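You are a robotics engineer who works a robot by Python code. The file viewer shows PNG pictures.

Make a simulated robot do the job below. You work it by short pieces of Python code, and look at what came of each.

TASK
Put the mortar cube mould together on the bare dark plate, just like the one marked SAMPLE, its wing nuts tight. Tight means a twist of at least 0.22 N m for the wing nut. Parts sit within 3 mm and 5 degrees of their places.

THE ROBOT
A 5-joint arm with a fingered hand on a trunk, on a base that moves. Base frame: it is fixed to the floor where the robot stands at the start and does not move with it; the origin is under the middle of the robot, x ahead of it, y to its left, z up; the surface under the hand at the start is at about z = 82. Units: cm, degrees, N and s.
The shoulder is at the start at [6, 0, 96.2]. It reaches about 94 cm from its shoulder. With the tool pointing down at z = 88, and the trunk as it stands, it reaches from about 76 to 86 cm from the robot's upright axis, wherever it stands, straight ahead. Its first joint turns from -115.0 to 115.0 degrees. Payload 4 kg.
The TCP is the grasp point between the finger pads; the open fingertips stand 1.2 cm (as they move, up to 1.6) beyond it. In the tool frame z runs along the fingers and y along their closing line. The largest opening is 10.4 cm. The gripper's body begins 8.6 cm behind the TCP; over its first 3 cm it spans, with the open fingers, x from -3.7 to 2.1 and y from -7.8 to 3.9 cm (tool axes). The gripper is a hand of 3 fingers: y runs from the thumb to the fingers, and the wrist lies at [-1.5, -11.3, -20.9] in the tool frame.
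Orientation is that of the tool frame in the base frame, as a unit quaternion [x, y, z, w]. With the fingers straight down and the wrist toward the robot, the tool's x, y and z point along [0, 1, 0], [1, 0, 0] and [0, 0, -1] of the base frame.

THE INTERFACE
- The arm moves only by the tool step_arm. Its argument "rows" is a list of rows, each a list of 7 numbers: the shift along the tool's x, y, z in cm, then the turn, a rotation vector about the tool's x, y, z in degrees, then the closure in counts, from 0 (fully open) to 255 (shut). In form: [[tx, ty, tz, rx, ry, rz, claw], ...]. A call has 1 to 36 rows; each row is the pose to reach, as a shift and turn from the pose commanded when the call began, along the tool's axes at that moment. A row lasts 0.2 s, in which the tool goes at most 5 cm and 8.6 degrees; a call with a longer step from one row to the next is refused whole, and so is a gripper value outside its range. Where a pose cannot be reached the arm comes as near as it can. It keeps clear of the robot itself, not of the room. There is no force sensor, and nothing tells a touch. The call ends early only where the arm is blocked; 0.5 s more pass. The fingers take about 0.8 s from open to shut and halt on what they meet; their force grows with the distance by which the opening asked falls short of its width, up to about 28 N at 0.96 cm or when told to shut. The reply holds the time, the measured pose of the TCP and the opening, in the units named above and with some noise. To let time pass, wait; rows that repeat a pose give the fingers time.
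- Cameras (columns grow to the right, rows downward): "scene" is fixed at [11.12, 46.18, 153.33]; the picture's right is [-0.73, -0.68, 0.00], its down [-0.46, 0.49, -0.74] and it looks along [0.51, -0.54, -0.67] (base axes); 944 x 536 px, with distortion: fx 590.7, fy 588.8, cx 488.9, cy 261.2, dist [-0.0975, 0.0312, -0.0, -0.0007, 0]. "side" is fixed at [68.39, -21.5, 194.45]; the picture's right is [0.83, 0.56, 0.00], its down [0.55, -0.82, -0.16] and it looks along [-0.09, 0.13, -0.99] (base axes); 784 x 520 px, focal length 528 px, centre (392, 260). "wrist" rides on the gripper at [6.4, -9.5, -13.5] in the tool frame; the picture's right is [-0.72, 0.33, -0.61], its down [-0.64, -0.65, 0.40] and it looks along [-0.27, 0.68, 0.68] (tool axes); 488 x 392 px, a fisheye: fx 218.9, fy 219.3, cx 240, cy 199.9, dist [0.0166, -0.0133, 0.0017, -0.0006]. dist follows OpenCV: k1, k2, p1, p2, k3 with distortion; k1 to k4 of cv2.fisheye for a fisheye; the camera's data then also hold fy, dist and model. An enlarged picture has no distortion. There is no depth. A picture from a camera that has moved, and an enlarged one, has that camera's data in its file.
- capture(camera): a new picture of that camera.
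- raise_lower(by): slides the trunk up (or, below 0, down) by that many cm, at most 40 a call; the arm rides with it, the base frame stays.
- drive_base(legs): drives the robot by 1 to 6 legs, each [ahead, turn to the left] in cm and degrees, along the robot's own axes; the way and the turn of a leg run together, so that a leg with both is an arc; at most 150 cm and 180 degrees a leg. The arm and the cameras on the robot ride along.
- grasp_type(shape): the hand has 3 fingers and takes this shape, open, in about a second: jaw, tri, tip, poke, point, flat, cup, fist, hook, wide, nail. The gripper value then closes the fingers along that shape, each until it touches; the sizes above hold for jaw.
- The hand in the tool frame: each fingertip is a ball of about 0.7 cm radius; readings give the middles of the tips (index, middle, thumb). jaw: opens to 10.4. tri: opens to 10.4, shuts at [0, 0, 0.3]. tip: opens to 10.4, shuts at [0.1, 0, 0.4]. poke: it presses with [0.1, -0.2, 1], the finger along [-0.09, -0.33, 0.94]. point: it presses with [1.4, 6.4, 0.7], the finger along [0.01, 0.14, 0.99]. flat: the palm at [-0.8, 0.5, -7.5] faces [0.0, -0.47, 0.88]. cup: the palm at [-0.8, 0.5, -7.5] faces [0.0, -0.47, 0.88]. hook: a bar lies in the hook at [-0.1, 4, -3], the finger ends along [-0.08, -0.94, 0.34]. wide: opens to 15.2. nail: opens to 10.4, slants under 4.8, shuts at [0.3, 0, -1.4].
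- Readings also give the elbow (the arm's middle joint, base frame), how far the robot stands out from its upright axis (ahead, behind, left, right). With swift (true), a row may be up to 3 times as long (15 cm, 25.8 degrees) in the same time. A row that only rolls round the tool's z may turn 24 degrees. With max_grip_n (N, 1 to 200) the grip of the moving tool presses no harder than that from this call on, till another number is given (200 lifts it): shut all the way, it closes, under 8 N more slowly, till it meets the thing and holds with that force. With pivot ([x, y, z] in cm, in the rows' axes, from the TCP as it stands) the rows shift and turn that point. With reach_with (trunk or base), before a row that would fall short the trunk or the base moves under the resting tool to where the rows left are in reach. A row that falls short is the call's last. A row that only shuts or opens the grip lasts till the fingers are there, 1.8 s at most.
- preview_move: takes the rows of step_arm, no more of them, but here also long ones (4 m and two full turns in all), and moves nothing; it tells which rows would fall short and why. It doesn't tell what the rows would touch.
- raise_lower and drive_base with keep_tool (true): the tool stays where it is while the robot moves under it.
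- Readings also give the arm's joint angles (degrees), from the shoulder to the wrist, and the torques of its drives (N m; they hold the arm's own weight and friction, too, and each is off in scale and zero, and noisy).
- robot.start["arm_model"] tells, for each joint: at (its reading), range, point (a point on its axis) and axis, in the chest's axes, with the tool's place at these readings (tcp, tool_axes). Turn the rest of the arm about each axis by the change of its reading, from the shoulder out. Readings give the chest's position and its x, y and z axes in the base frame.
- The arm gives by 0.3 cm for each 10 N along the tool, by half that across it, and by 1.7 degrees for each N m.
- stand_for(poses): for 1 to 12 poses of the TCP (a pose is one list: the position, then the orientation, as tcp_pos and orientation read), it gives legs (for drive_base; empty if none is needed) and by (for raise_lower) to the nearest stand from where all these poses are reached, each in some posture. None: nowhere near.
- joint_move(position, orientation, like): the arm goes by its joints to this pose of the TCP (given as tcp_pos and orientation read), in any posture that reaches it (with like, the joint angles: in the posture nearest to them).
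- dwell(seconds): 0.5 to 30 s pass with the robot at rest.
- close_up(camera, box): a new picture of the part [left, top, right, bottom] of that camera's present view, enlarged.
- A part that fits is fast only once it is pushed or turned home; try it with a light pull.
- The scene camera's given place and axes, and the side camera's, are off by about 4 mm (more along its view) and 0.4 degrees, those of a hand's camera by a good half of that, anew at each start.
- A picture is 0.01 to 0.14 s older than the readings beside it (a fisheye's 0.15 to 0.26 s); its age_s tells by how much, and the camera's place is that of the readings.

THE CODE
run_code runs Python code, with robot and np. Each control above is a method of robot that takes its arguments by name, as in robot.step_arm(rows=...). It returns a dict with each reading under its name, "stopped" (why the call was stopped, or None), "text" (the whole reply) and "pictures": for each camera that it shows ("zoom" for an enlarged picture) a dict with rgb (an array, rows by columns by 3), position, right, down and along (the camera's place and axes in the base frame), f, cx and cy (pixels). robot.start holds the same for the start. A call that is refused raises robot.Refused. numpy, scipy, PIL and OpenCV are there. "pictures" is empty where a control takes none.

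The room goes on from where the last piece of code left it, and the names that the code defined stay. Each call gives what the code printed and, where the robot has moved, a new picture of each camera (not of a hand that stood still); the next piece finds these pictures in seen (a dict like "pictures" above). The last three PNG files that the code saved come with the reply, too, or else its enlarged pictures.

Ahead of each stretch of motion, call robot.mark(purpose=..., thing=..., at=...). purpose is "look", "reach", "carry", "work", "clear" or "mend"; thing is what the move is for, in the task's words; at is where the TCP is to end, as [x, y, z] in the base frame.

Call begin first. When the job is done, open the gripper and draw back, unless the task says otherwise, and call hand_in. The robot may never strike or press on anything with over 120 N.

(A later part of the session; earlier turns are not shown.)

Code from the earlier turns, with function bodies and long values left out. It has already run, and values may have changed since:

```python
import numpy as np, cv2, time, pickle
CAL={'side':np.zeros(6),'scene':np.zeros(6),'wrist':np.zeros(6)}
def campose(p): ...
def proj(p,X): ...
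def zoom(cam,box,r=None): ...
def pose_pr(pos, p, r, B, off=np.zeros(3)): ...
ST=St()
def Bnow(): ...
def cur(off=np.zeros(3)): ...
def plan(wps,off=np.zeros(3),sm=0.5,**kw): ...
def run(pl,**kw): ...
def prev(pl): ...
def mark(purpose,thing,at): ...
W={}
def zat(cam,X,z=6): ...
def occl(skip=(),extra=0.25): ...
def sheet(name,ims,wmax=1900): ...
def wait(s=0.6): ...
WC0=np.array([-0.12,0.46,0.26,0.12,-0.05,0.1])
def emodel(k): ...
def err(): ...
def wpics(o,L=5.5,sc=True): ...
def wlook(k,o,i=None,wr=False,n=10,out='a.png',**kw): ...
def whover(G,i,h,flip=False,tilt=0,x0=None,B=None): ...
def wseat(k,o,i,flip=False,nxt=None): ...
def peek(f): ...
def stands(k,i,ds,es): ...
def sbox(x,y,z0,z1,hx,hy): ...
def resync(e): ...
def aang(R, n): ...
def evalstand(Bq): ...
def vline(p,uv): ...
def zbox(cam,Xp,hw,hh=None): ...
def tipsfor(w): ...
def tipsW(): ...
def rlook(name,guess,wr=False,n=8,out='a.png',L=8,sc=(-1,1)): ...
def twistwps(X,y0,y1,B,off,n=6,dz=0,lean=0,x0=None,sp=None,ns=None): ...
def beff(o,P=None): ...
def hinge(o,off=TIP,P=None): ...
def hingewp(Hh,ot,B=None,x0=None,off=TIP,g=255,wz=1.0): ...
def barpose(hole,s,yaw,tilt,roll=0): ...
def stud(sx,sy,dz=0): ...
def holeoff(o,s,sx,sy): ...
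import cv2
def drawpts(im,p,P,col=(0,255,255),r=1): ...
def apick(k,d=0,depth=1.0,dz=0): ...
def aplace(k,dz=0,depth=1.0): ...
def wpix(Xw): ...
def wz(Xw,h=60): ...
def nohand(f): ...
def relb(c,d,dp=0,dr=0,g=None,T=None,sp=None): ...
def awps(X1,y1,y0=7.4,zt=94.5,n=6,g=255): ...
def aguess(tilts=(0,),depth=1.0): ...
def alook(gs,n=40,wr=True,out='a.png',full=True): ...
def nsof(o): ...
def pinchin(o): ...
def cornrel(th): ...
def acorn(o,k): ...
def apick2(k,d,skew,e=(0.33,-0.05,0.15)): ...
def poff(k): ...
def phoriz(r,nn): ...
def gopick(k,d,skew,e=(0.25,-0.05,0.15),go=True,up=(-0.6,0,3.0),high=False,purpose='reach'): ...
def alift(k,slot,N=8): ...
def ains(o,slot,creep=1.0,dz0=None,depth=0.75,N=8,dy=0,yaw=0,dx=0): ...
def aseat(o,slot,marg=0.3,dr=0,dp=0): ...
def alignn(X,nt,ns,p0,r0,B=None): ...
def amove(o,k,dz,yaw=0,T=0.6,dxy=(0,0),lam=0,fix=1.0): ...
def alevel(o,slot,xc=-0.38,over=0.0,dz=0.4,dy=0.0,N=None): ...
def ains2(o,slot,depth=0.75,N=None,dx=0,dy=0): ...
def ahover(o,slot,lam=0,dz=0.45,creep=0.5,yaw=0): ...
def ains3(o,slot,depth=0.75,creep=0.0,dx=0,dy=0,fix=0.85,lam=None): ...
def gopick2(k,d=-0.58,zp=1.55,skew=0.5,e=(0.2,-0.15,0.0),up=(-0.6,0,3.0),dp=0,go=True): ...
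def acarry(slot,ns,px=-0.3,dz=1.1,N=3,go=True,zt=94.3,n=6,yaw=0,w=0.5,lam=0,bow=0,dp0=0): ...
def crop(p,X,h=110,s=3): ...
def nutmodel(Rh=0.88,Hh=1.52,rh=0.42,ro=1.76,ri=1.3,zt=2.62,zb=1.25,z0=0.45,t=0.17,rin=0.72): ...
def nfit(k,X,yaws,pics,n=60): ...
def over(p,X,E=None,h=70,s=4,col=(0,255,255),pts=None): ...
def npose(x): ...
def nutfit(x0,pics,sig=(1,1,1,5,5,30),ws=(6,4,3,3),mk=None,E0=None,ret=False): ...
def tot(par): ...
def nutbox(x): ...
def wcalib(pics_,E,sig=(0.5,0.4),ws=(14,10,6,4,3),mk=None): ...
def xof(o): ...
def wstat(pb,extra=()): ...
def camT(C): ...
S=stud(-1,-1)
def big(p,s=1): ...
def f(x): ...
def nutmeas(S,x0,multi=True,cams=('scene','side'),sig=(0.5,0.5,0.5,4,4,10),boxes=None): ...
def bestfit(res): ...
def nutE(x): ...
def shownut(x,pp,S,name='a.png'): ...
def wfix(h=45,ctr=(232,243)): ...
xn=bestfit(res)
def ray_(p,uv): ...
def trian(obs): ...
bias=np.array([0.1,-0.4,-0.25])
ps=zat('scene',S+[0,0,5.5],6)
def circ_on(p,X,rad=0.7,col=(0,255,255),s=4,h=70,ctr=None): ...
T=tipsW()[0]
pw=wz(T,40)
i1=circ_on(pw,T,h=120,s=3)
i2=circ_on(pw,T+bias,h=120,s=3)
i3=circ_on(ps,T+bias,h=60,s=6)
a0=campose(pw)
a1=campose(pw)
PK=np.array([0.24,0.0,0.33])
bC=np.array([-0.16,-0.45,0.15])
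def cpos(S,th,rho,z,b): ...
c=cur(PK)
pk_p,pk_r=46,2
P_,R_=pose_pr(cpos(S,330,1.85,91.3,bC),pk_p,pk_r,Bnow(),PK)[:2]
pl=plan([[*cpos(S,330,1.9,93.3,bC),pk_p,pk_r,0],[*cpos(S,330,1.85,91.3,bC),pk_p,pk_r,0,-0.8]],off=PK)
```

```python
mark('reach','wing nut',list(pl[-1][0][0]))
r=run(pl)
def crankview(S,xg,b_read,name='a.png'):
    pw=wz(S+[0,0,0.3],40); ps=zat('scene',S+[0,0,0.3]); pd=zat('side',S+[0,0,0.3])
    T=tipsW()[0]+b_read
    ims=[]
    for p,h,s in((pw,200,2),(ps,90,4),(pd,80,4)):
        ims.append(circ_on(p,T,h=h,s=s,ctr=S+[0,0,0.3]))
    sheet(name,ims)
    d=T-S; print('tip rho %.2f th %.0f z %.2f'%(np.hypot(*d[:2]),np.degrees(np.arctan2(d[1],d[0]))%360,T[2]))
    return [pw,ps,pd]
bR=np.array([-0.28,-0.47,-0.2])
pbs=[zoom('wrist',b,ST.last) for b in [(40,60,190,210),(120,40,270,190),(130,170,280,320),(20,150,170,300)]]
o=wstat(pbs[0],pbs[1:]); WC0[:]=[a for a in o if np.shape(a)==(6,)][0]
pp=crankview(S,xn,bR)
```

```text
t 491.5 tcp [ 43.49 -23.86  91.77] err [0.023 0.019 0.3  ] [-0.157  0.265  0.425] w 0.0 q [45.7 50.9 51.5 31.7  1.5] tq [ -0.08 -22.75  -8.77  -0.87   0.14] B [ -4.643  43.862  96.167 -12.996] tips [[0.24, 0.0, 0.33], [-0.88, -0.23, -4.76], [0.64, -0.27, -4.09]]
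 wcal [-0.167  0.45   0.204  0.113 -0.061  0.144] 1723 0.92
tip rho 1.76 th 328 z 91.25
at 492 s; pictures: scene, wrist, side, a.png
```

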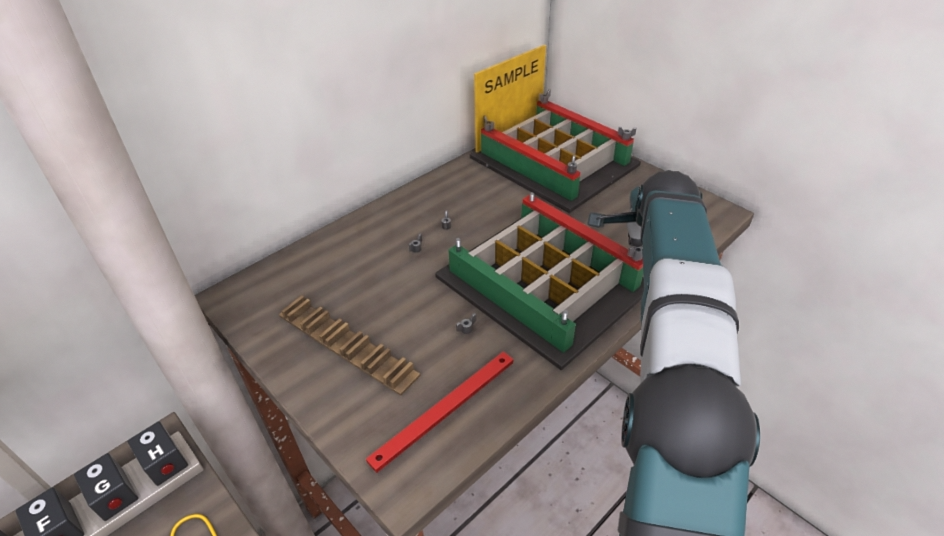

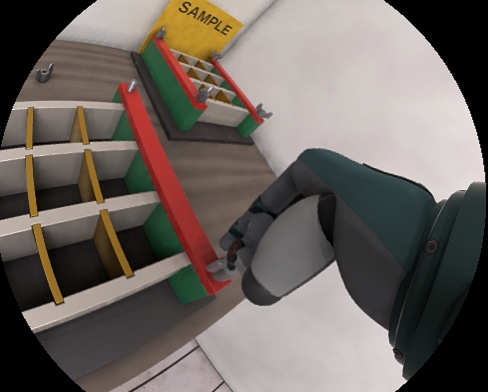

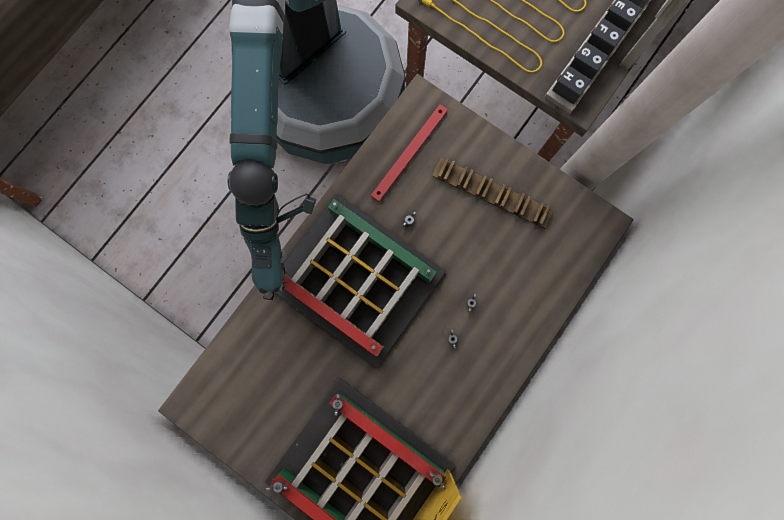

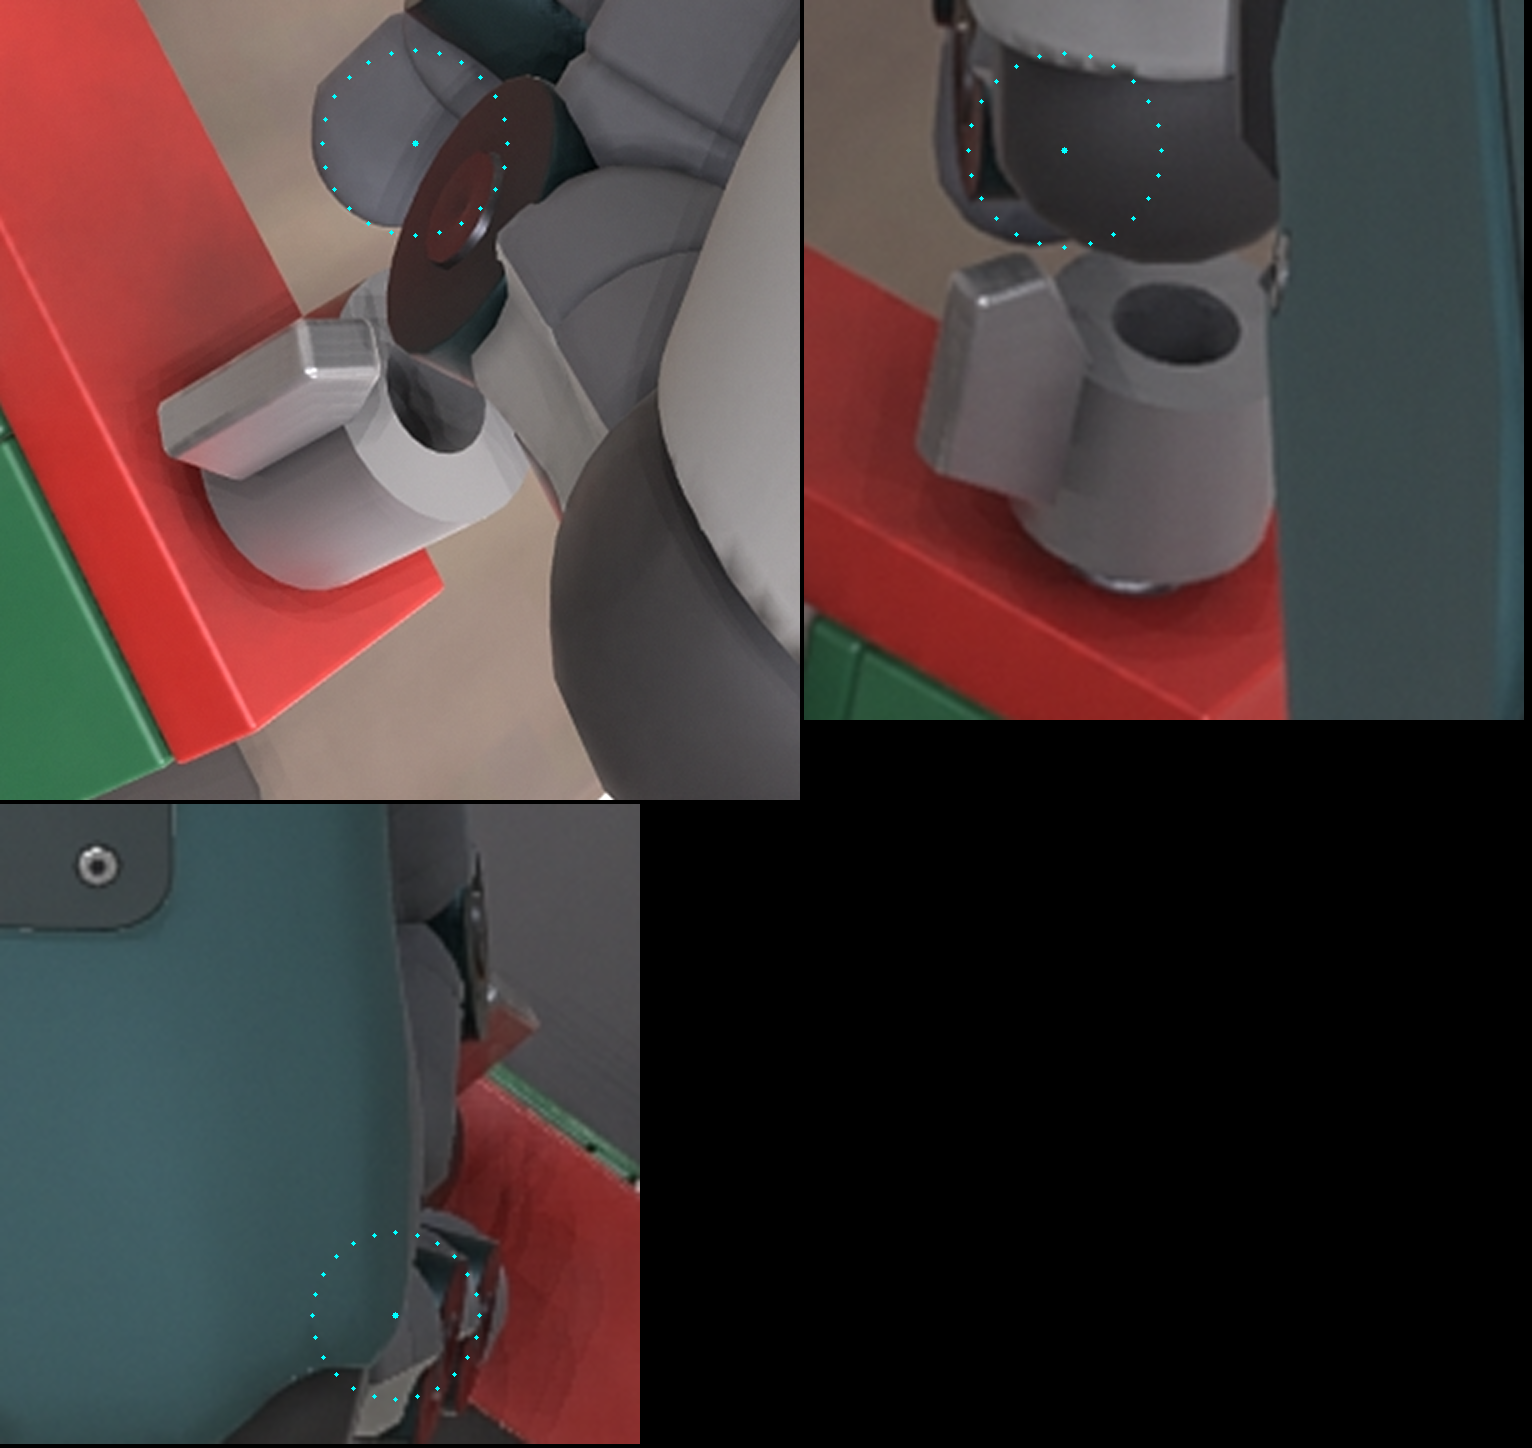

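```python
bC=np.array([-0.11,-0.38,0.10]); bR=np.array([-0.15,-0.40,-0.22])
def arc(S,th0,th1,z0,z1,b,p,r,rho=1.82,step=20,g=0,rho1=None):
    n=max(1,int(np.ceil(abs(th1-th0)/step-1e-6))); B=Bnow(); out=[]
    for i in range(1,n+1):
        f=i/n; rr=rho if rho1 is None else rho+(rho1-rho)*f
        P,R=pose_pr(cpos(S,th0+(th1-th0)*f,rr,z0+(z1-z0)*f,b),p,r,B,PK)[:2]
        out.append(((P,R),g))
    return out
def nutq(S,z,yaw,pp=None,sig=(0.05,0.05,0.3,1,1,20),dys=(0,-8,8),cal=True):
    if cal:
        pbs=[zoom('wrist',b,ST.last) for b in WBOX]
        pw_=wz(S+[0,0,0.3],40)
        o=wstat(pbs[0],pbs[1:]+[pw_]); WC0[:]=[a for a in o if np.shape(a)==(6,)][0]
    else: pw_=wz(S+[0,0,0.3],40)
    pp=[pw_,zat('scene',S+[0,0,0.3]),zat('side',S+[0,0,0.3])]
    mk=occl((),-0.15)
    res=[nutfit(np.array([S[0]-0.02,S[1],z,0,0,yaw+dy]),pp,sig=sig,mk=mk,ret=True) for dy in dys]
    for o in res: print('  ',np.round(o[0],3),round(o[1]),o[2])
    return bestfit(res),pp
WBOX=[(40,60,190,210),(120,40,270,190),(130,170,280,320),(20,150,170,300)]
mark('work','wing nut',list(cpos(S,255,1.8,91.3,bC)))
pl=arc(S,330,255,91.3,91.25,bC,pk_p,pk_r,step=15)
r=run(pl)
xn,pp=nutq(S,89.53,45)
shownut(xn,pp,S)
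```

```text
t 493.0 tcp [ 41.64 -24.66  91.86] err [0.298 0.115 0.39 ] [-0.153  0.497  0.406] w 0.0 q [47.2 50.1 52.9 31.1  1.4] tq [  2.23 -22.12  -8.24  -0.47  -0.03] B [ -4.643  43.861  96.167 -12.996] tips [[0.23, 0.15, 0.29], [-0.88, -0.23, -4.76], [0.64, -0.27, -4.09]]
 wcal [-0.143  0.47   0.239  0.147  0.057  0.175] 1714 0.92
   [ 41.915 -23.299  89.553   0.311   0.121  45.868] 181 289
   [ 41.916 -23.287  89.553   0.619   0.158  40.27 ] 176 273
   [ 41.899 -23.322  89.554  -0.474   0.783  54.244] 212 320
at 493 s; pictures: scene, wrist, side, a.png
```

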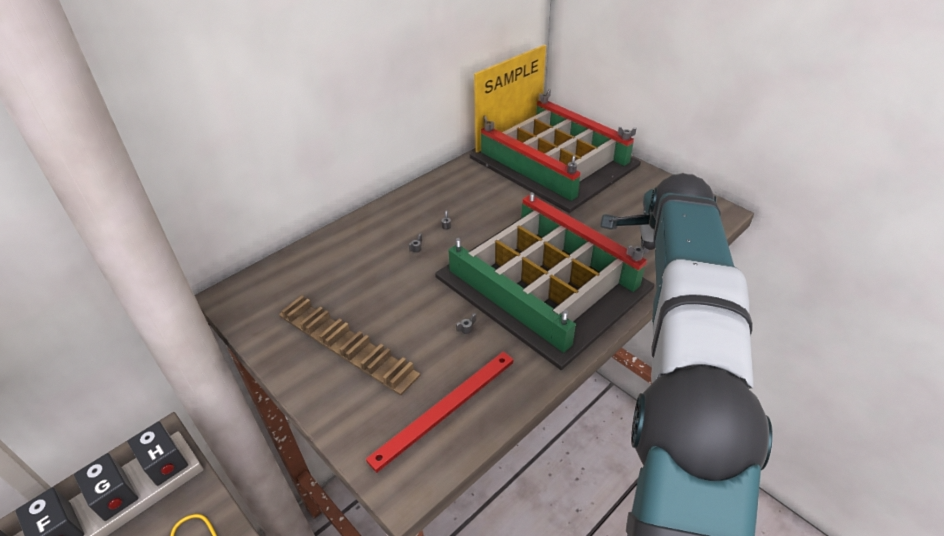

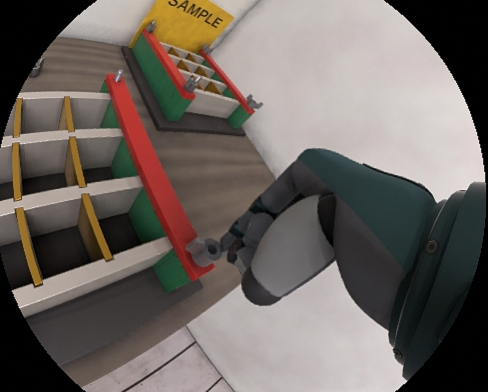

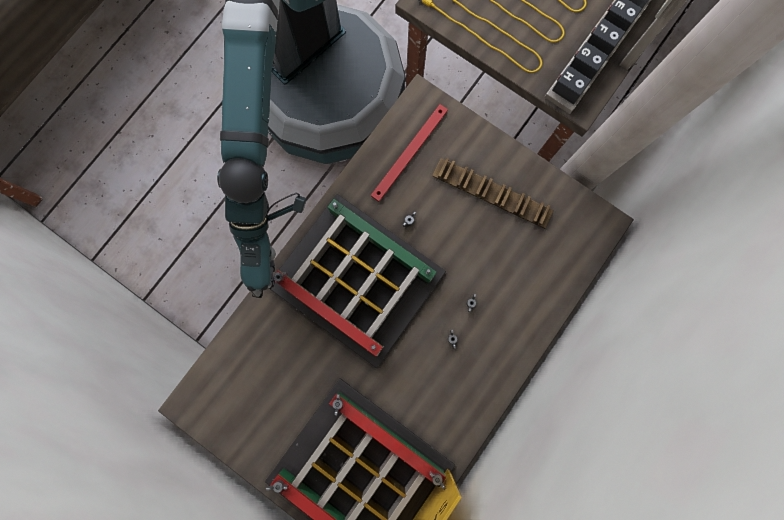

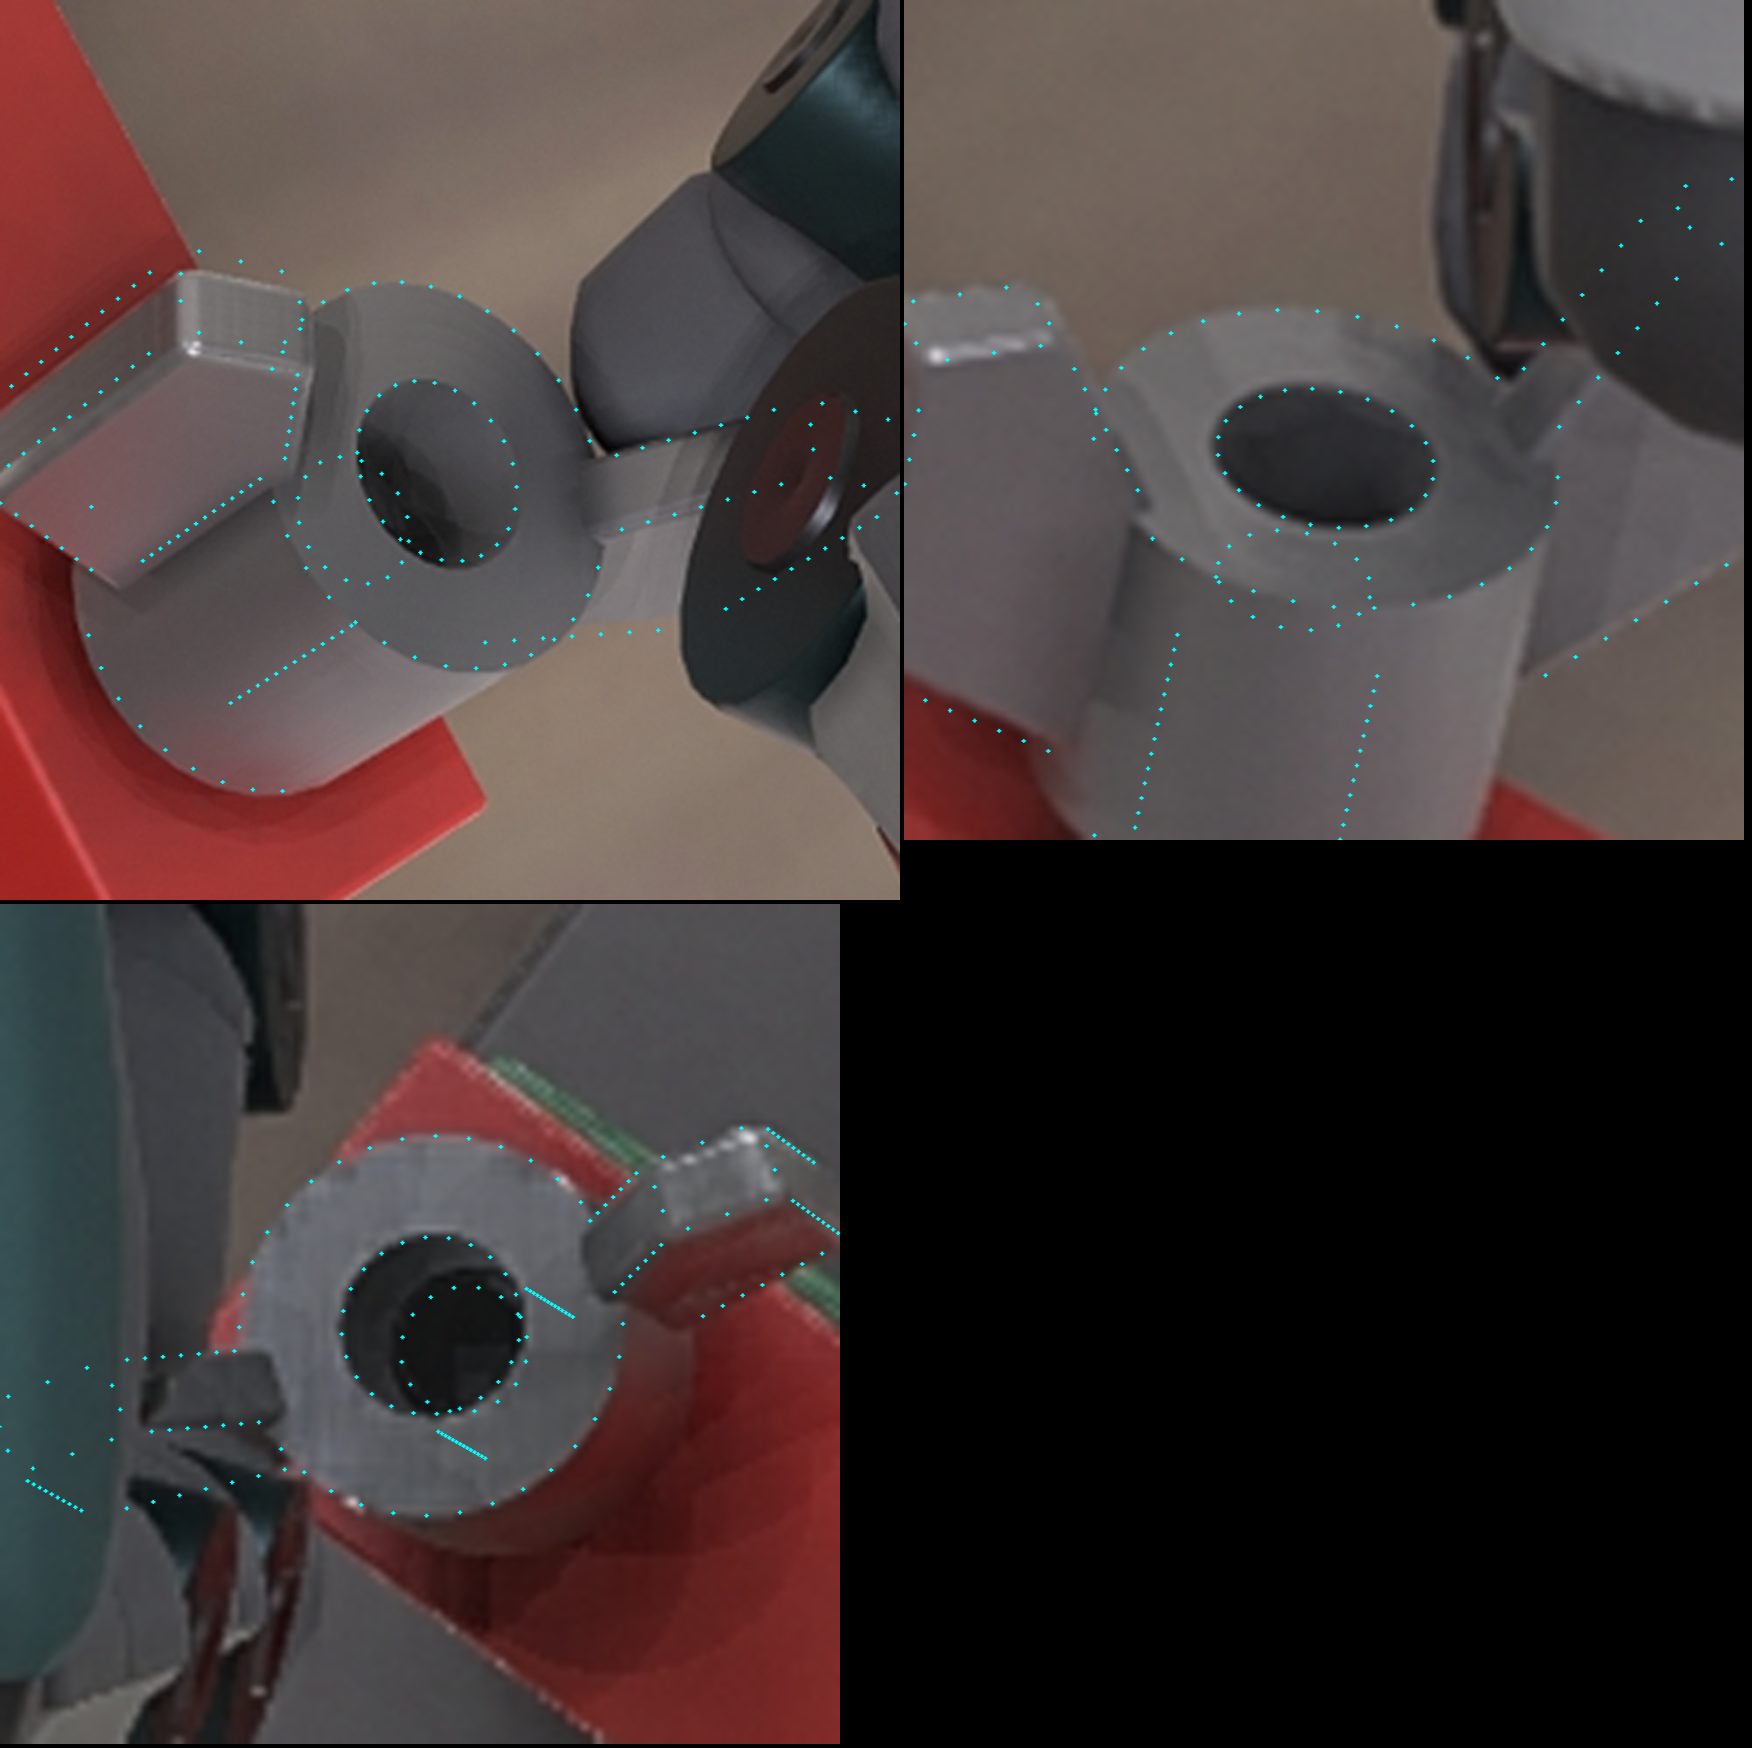

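```python
def tipinfo(S,b=None):
    T=tipsW()[0]+(bR if b is None else b); d=T-S
    print('tip rho %.2f th %.0f z %.2f'%(np.hypot(*d[:2]),np.degrees(np.arctan2(d[1],d[0]))%360,T[2]), 'defl',np.round(np.array(ST.last['fingertips'][0])-PK,2))
tipinfo(S)
pl=arc(S,255,210,91.25,91.2,bC,pk_p,pk_r,step=15)
r=run(pl); tipinfo(S)
xn,pp=nutq(S,89.53,10,dys=(0,-8,8,16))
shownut(xn,pp,S)
```

```text
tip rho 1.80 th 265 z 91.38 defl [-0.01  0.15 -0.04]
t 494.1 tcp [ 40.22 -23.94  91.84] err [-0.016 -0.014  0.42 ] [-0.132  0.476  0.448] w 0.0 q [47.7 47.1 58.2 28.7  1.4] tq [  0.33 -21.93  -8.27  -0.29   0.03] B [ -4.643  43.861  96.167 -12.996] tips [[0.24, 0.15, 0.34], [-0.88, -0.23, -4.76], [0.64, -0.27, -4.09]]
tip rho 1.90 th 214 z 91.31 defl [0.   0.15 0.01]
 wcal [-0.06   0.56   0.289  0.071 -0.092  0.212] 1745 0.91
   [ 41.916 -23.328  89.543  -0.658   0.333  12.255] 258 352
   [ 41.928 -23.302  89.54    0.194   0.009   0.298] 189 291
   [ 41.917 -23.328  89.543  -0.646   0.299  12.25 ] 258 352
   [ 41.918 -23.3    89.54    0.208   0.234  23.499] 198 311
at 494 s; pictures: scene, wrist, side, a.png
```

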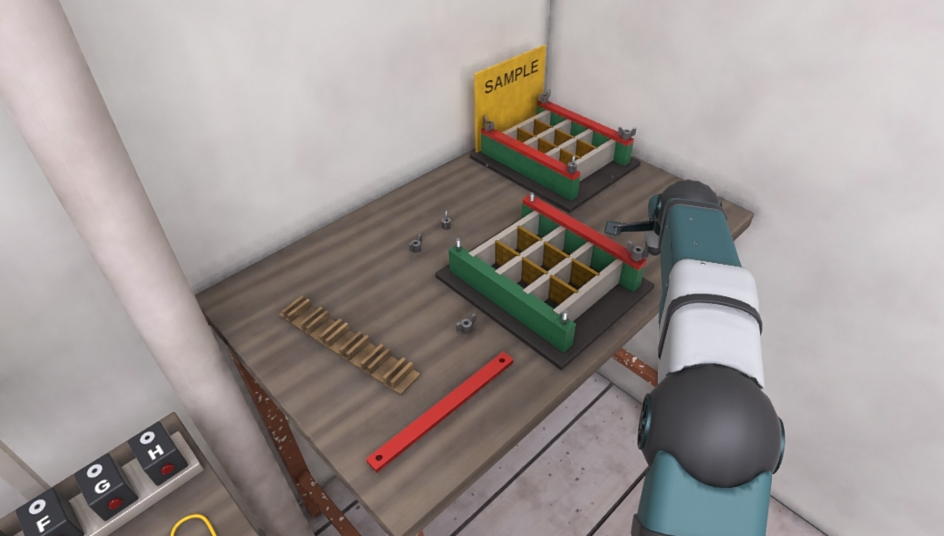

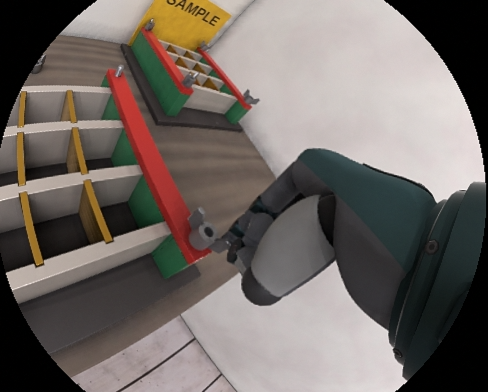

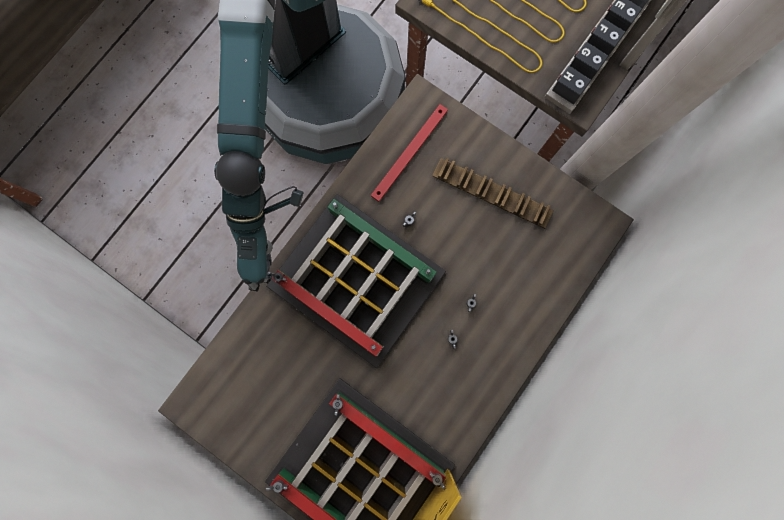

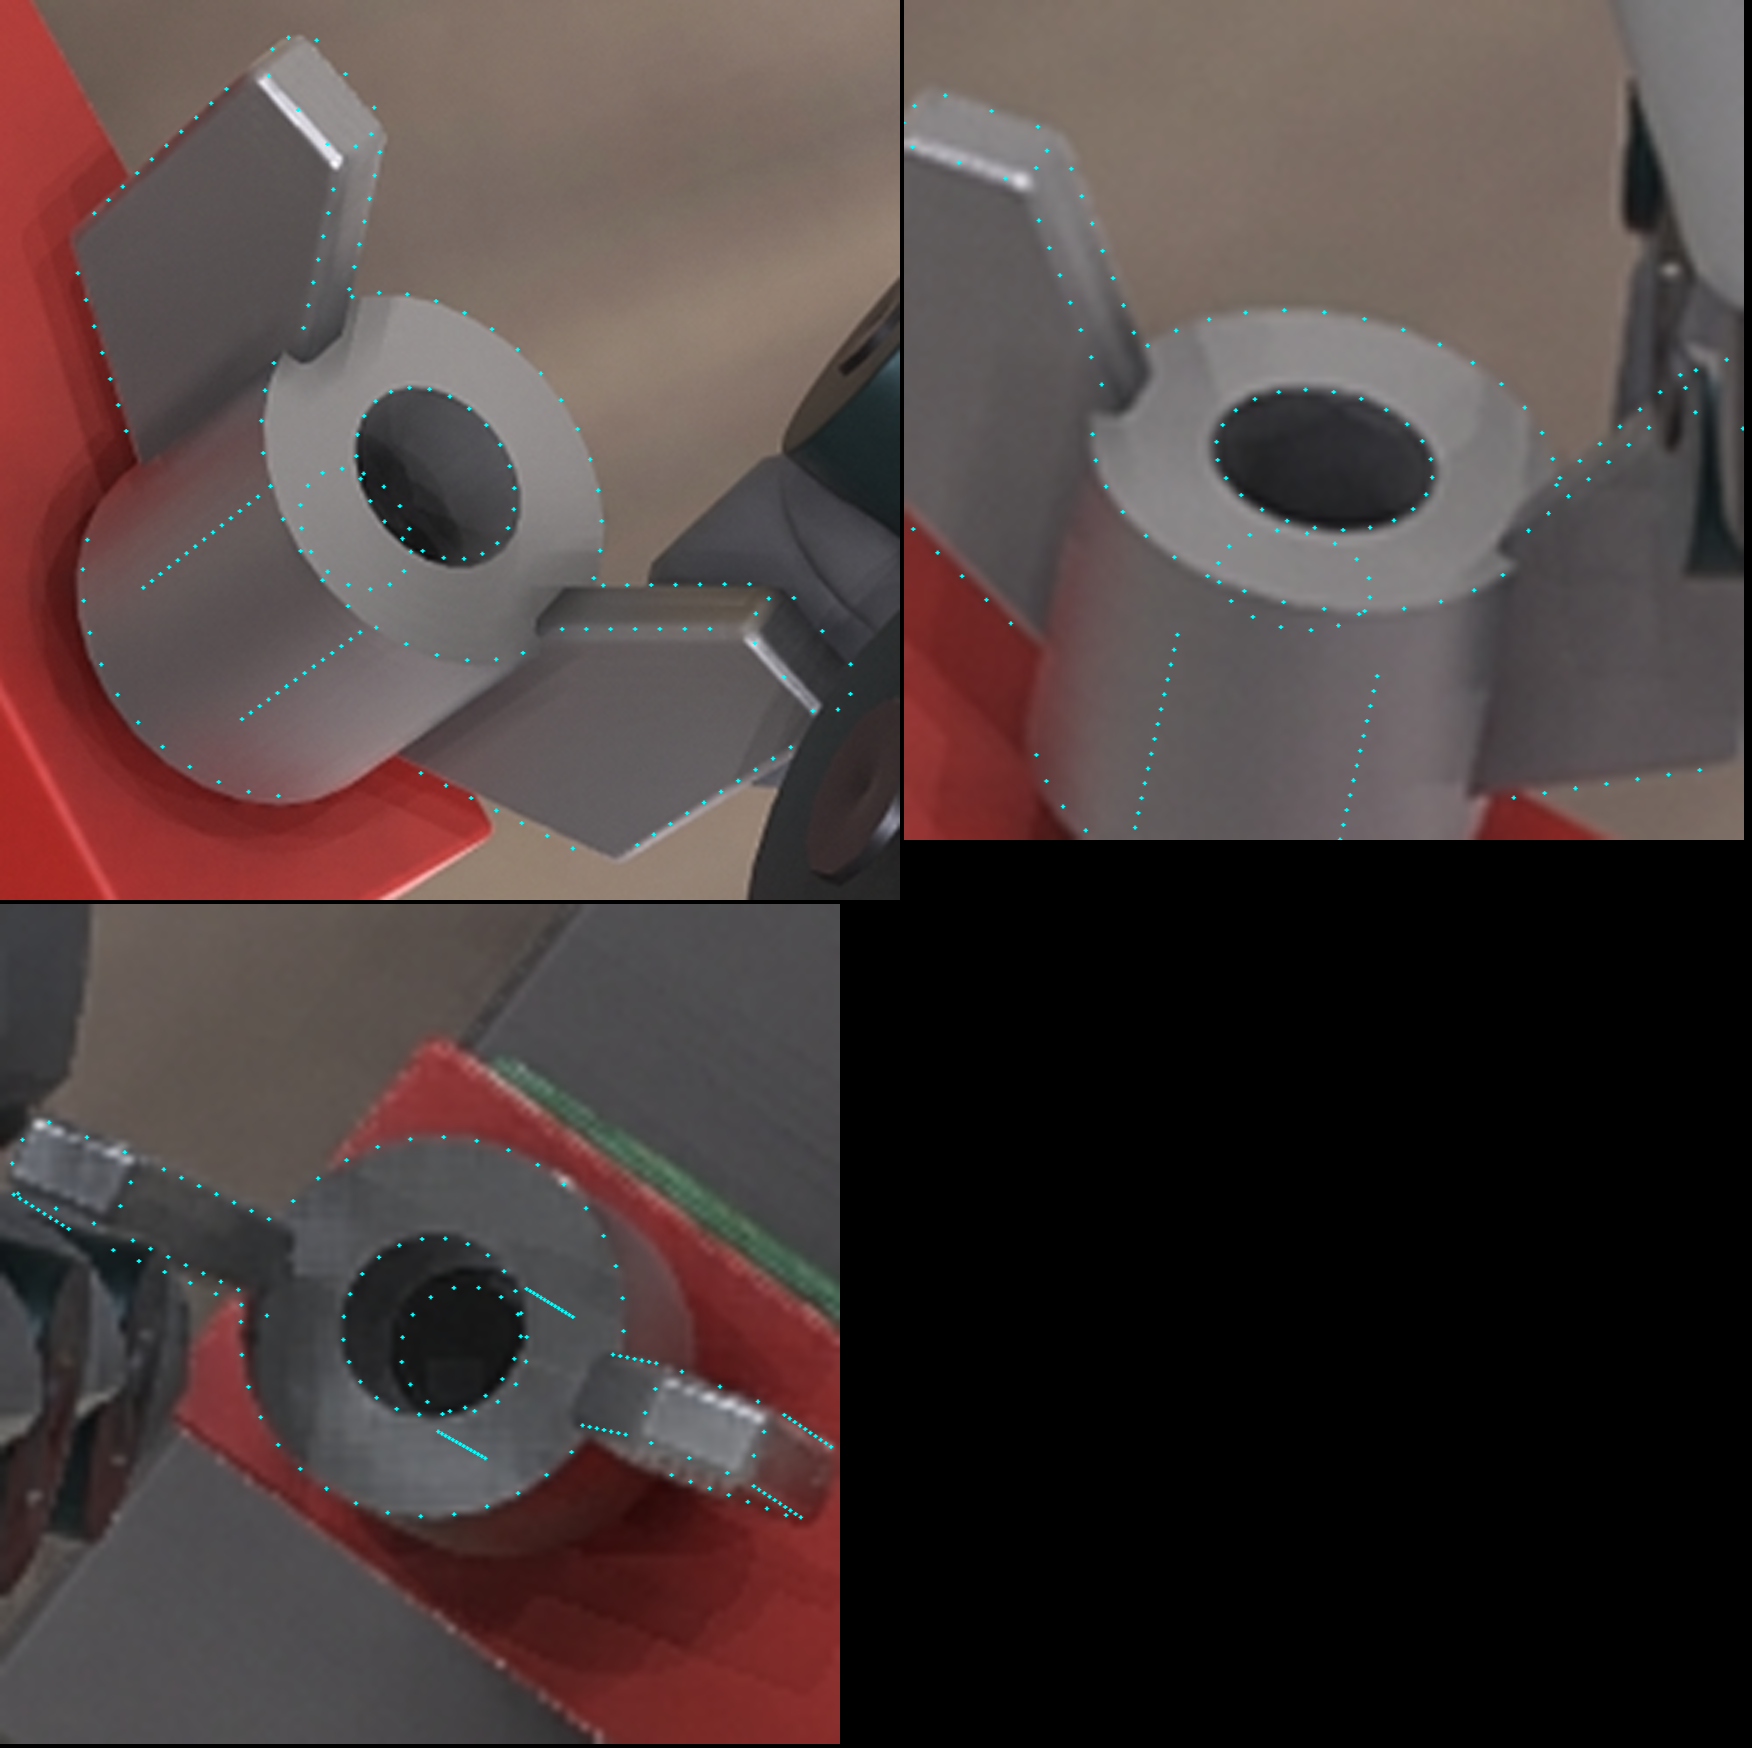

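```python
pl=arc(S,210,170,91.2,91.17,bC,pk_p,pk_r,rho=1.82,rho1=1.76)+arc(S,170,-150,91.17,91.05,bC,pk_p,pk_r,rho=1.76)
r=run(pl); tipinfo(S)
xn,pp=nutq(S,89.42,10,dys=(0,-8,8))
shownut(xn,pp,S)
```

```text
t 498.2 tcp [ 40.2  -23.92  91.58] err [-0.088 -0.024  0.31 ] [-0.025  0.511  0.517] w 0.0 q [47.8 46.9 58.7 28.5  1.3] tq [  0.48 -21.74  -8.13  -0.32   0.04] B [ -4.643  43.86   96.167 -12.996] tips [[0.24, 0.15, 0.34], [-0.88, -0.23, -4.76], [0.64, -0.27, -4.09]]
tip rho 1.90 th 214 z 91.05 defl [0.   0.15 0.01]
 wcal [-0.325  0.481  0.351  0.143 -0.058  0.16 ] 1745 0.91
   [ 41.912 -23.328  89.411  -0.538   0.496   7.168] 255 359
   [ 41.913 -23.328  89.411  -0.529   0.485   7.173] 255 359
   [ 41.916 -23.298  89.411   0.212   0.046  16.836] 189 313
at 498 s; pictures: scene, wrist, side, a.png
```

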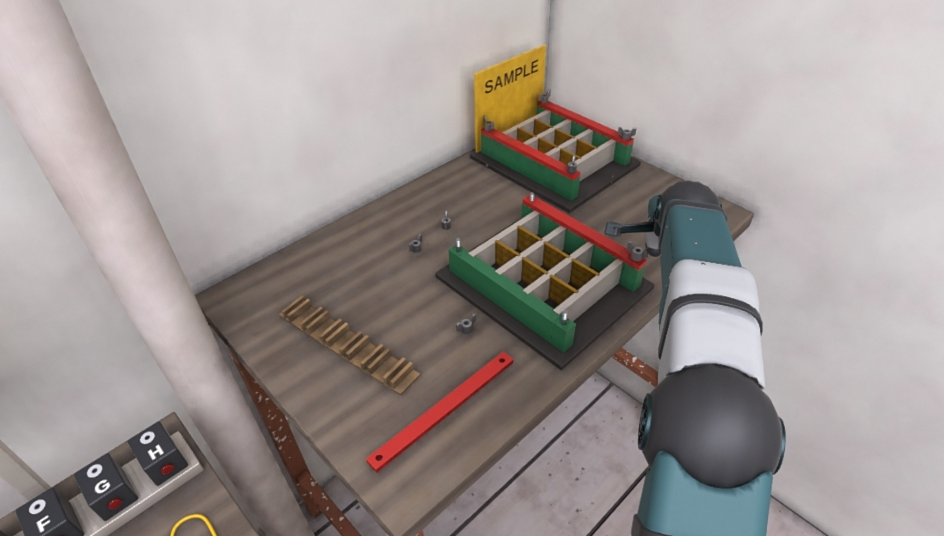

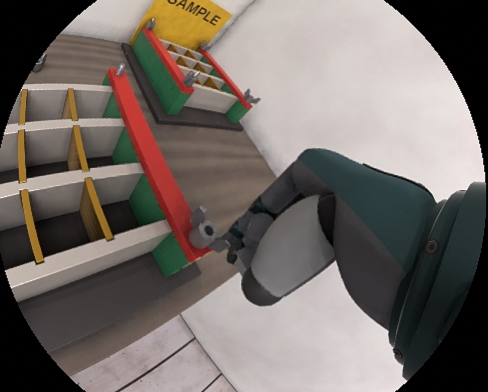

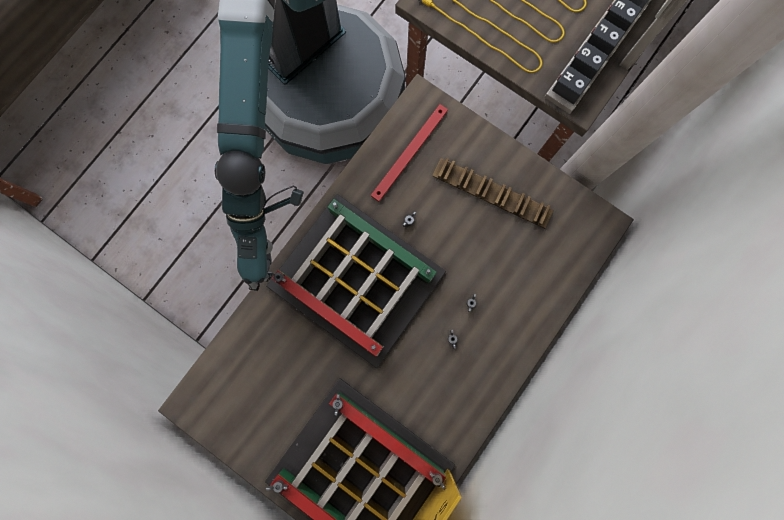

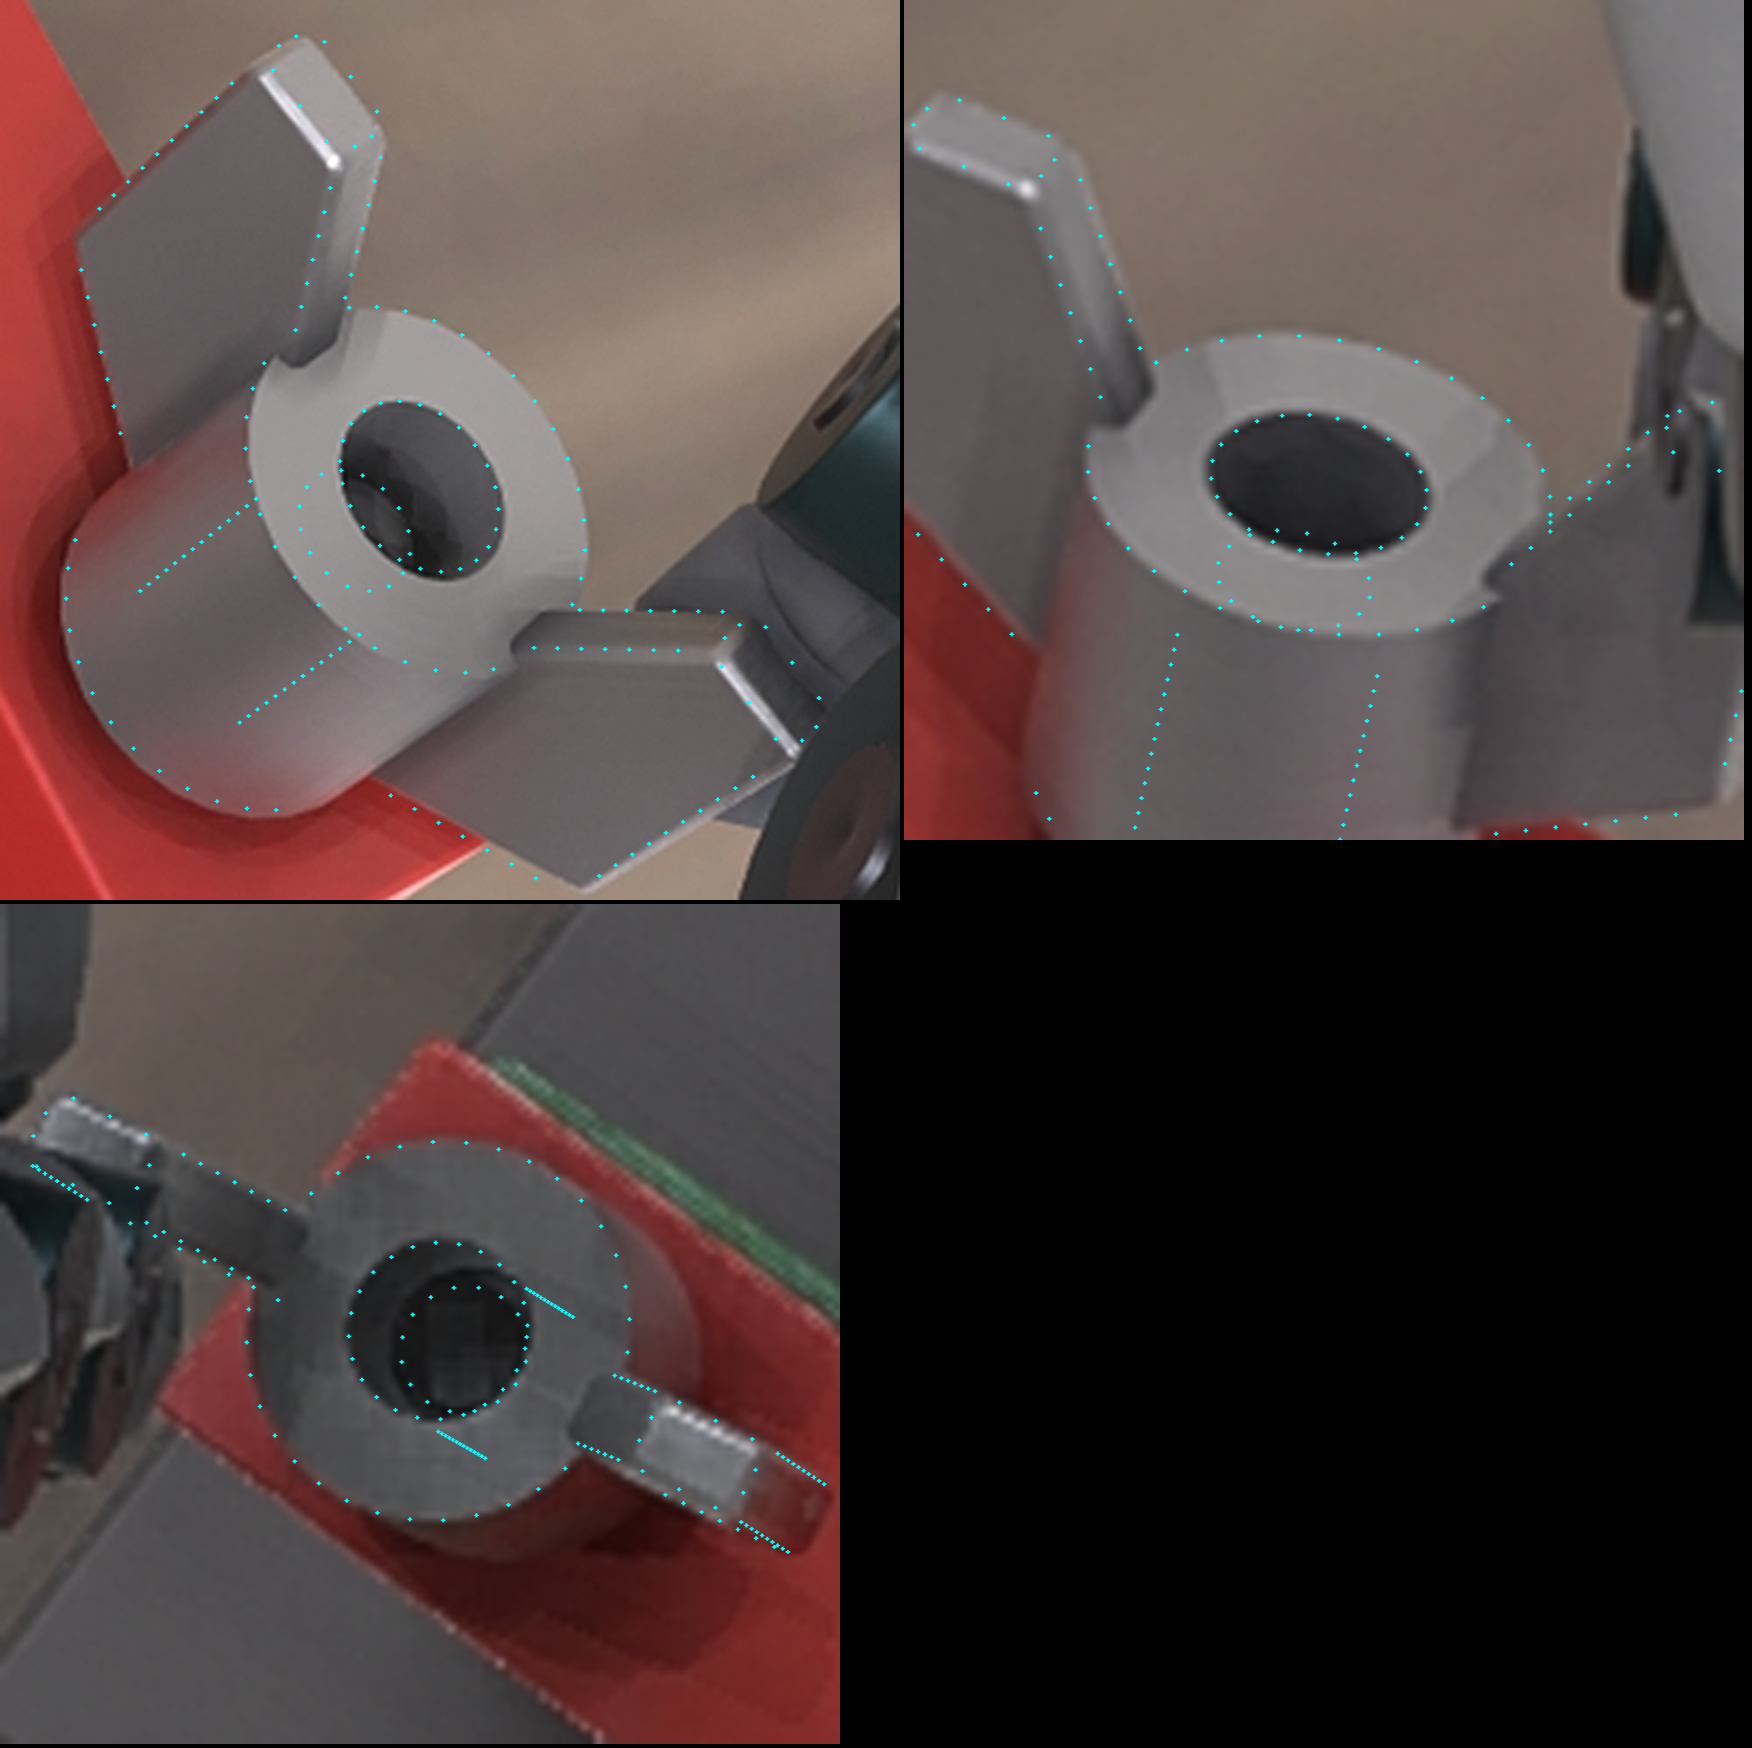

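```python
pl=arc(S,210,-510,91.05,90.82,bC,pk_p,pk_r,rho=1.74)
r=run(pl); tipinfo(S)
xn,pp=nutq(S,89.16,8,dys=(0,-5,5))
shownut(xn,pp,S)
print(W['R2'])
```

```text
t 505.9 tcp [ 40.31 -24.04  91.24] err [ 0.005 -0.154  0.2  ] [-0.105  0.365  0.396] w 0.0 q [47.7 47.1 59.1 27.8  1.5] tq [  0.76 -22.8   -7.75  -0.43   0.02] B [ -4.643  43.86   96.168 -12.997] tips [[0.18, 0.24, 0.35], [-0.88, -0.23, -4.76], [0.64, -0.27, -4.09]]
tip rho 1.96 th 221 z 90.71 defl [-0.06  0.24  0.02]
 wcal [-0.426  0.321  0.366  0.288  0.217  0.18 ] 1713 0.9
   [ 41.911 -23.31   89.161  -0.068   0.608  11.573] 242 360
   [ 41.91  -23.31   89.162  -0.094   0.635  11.406] 241 359
   [ 41.91  -23.311  89.162  -0.086   0.63   11.581] 242 359
(array([ 53.599, -23.836,  88.526]), array([[ 0.999,  0.041, -0.001],
       [-0.041,  0.999,  0.009],
       [ 0.001, -0.008,  1.   ]]), array([13.09 ,  1.1  ,  0.475]))
at 506 s; pictures: scene, wrist, side, a.png
```

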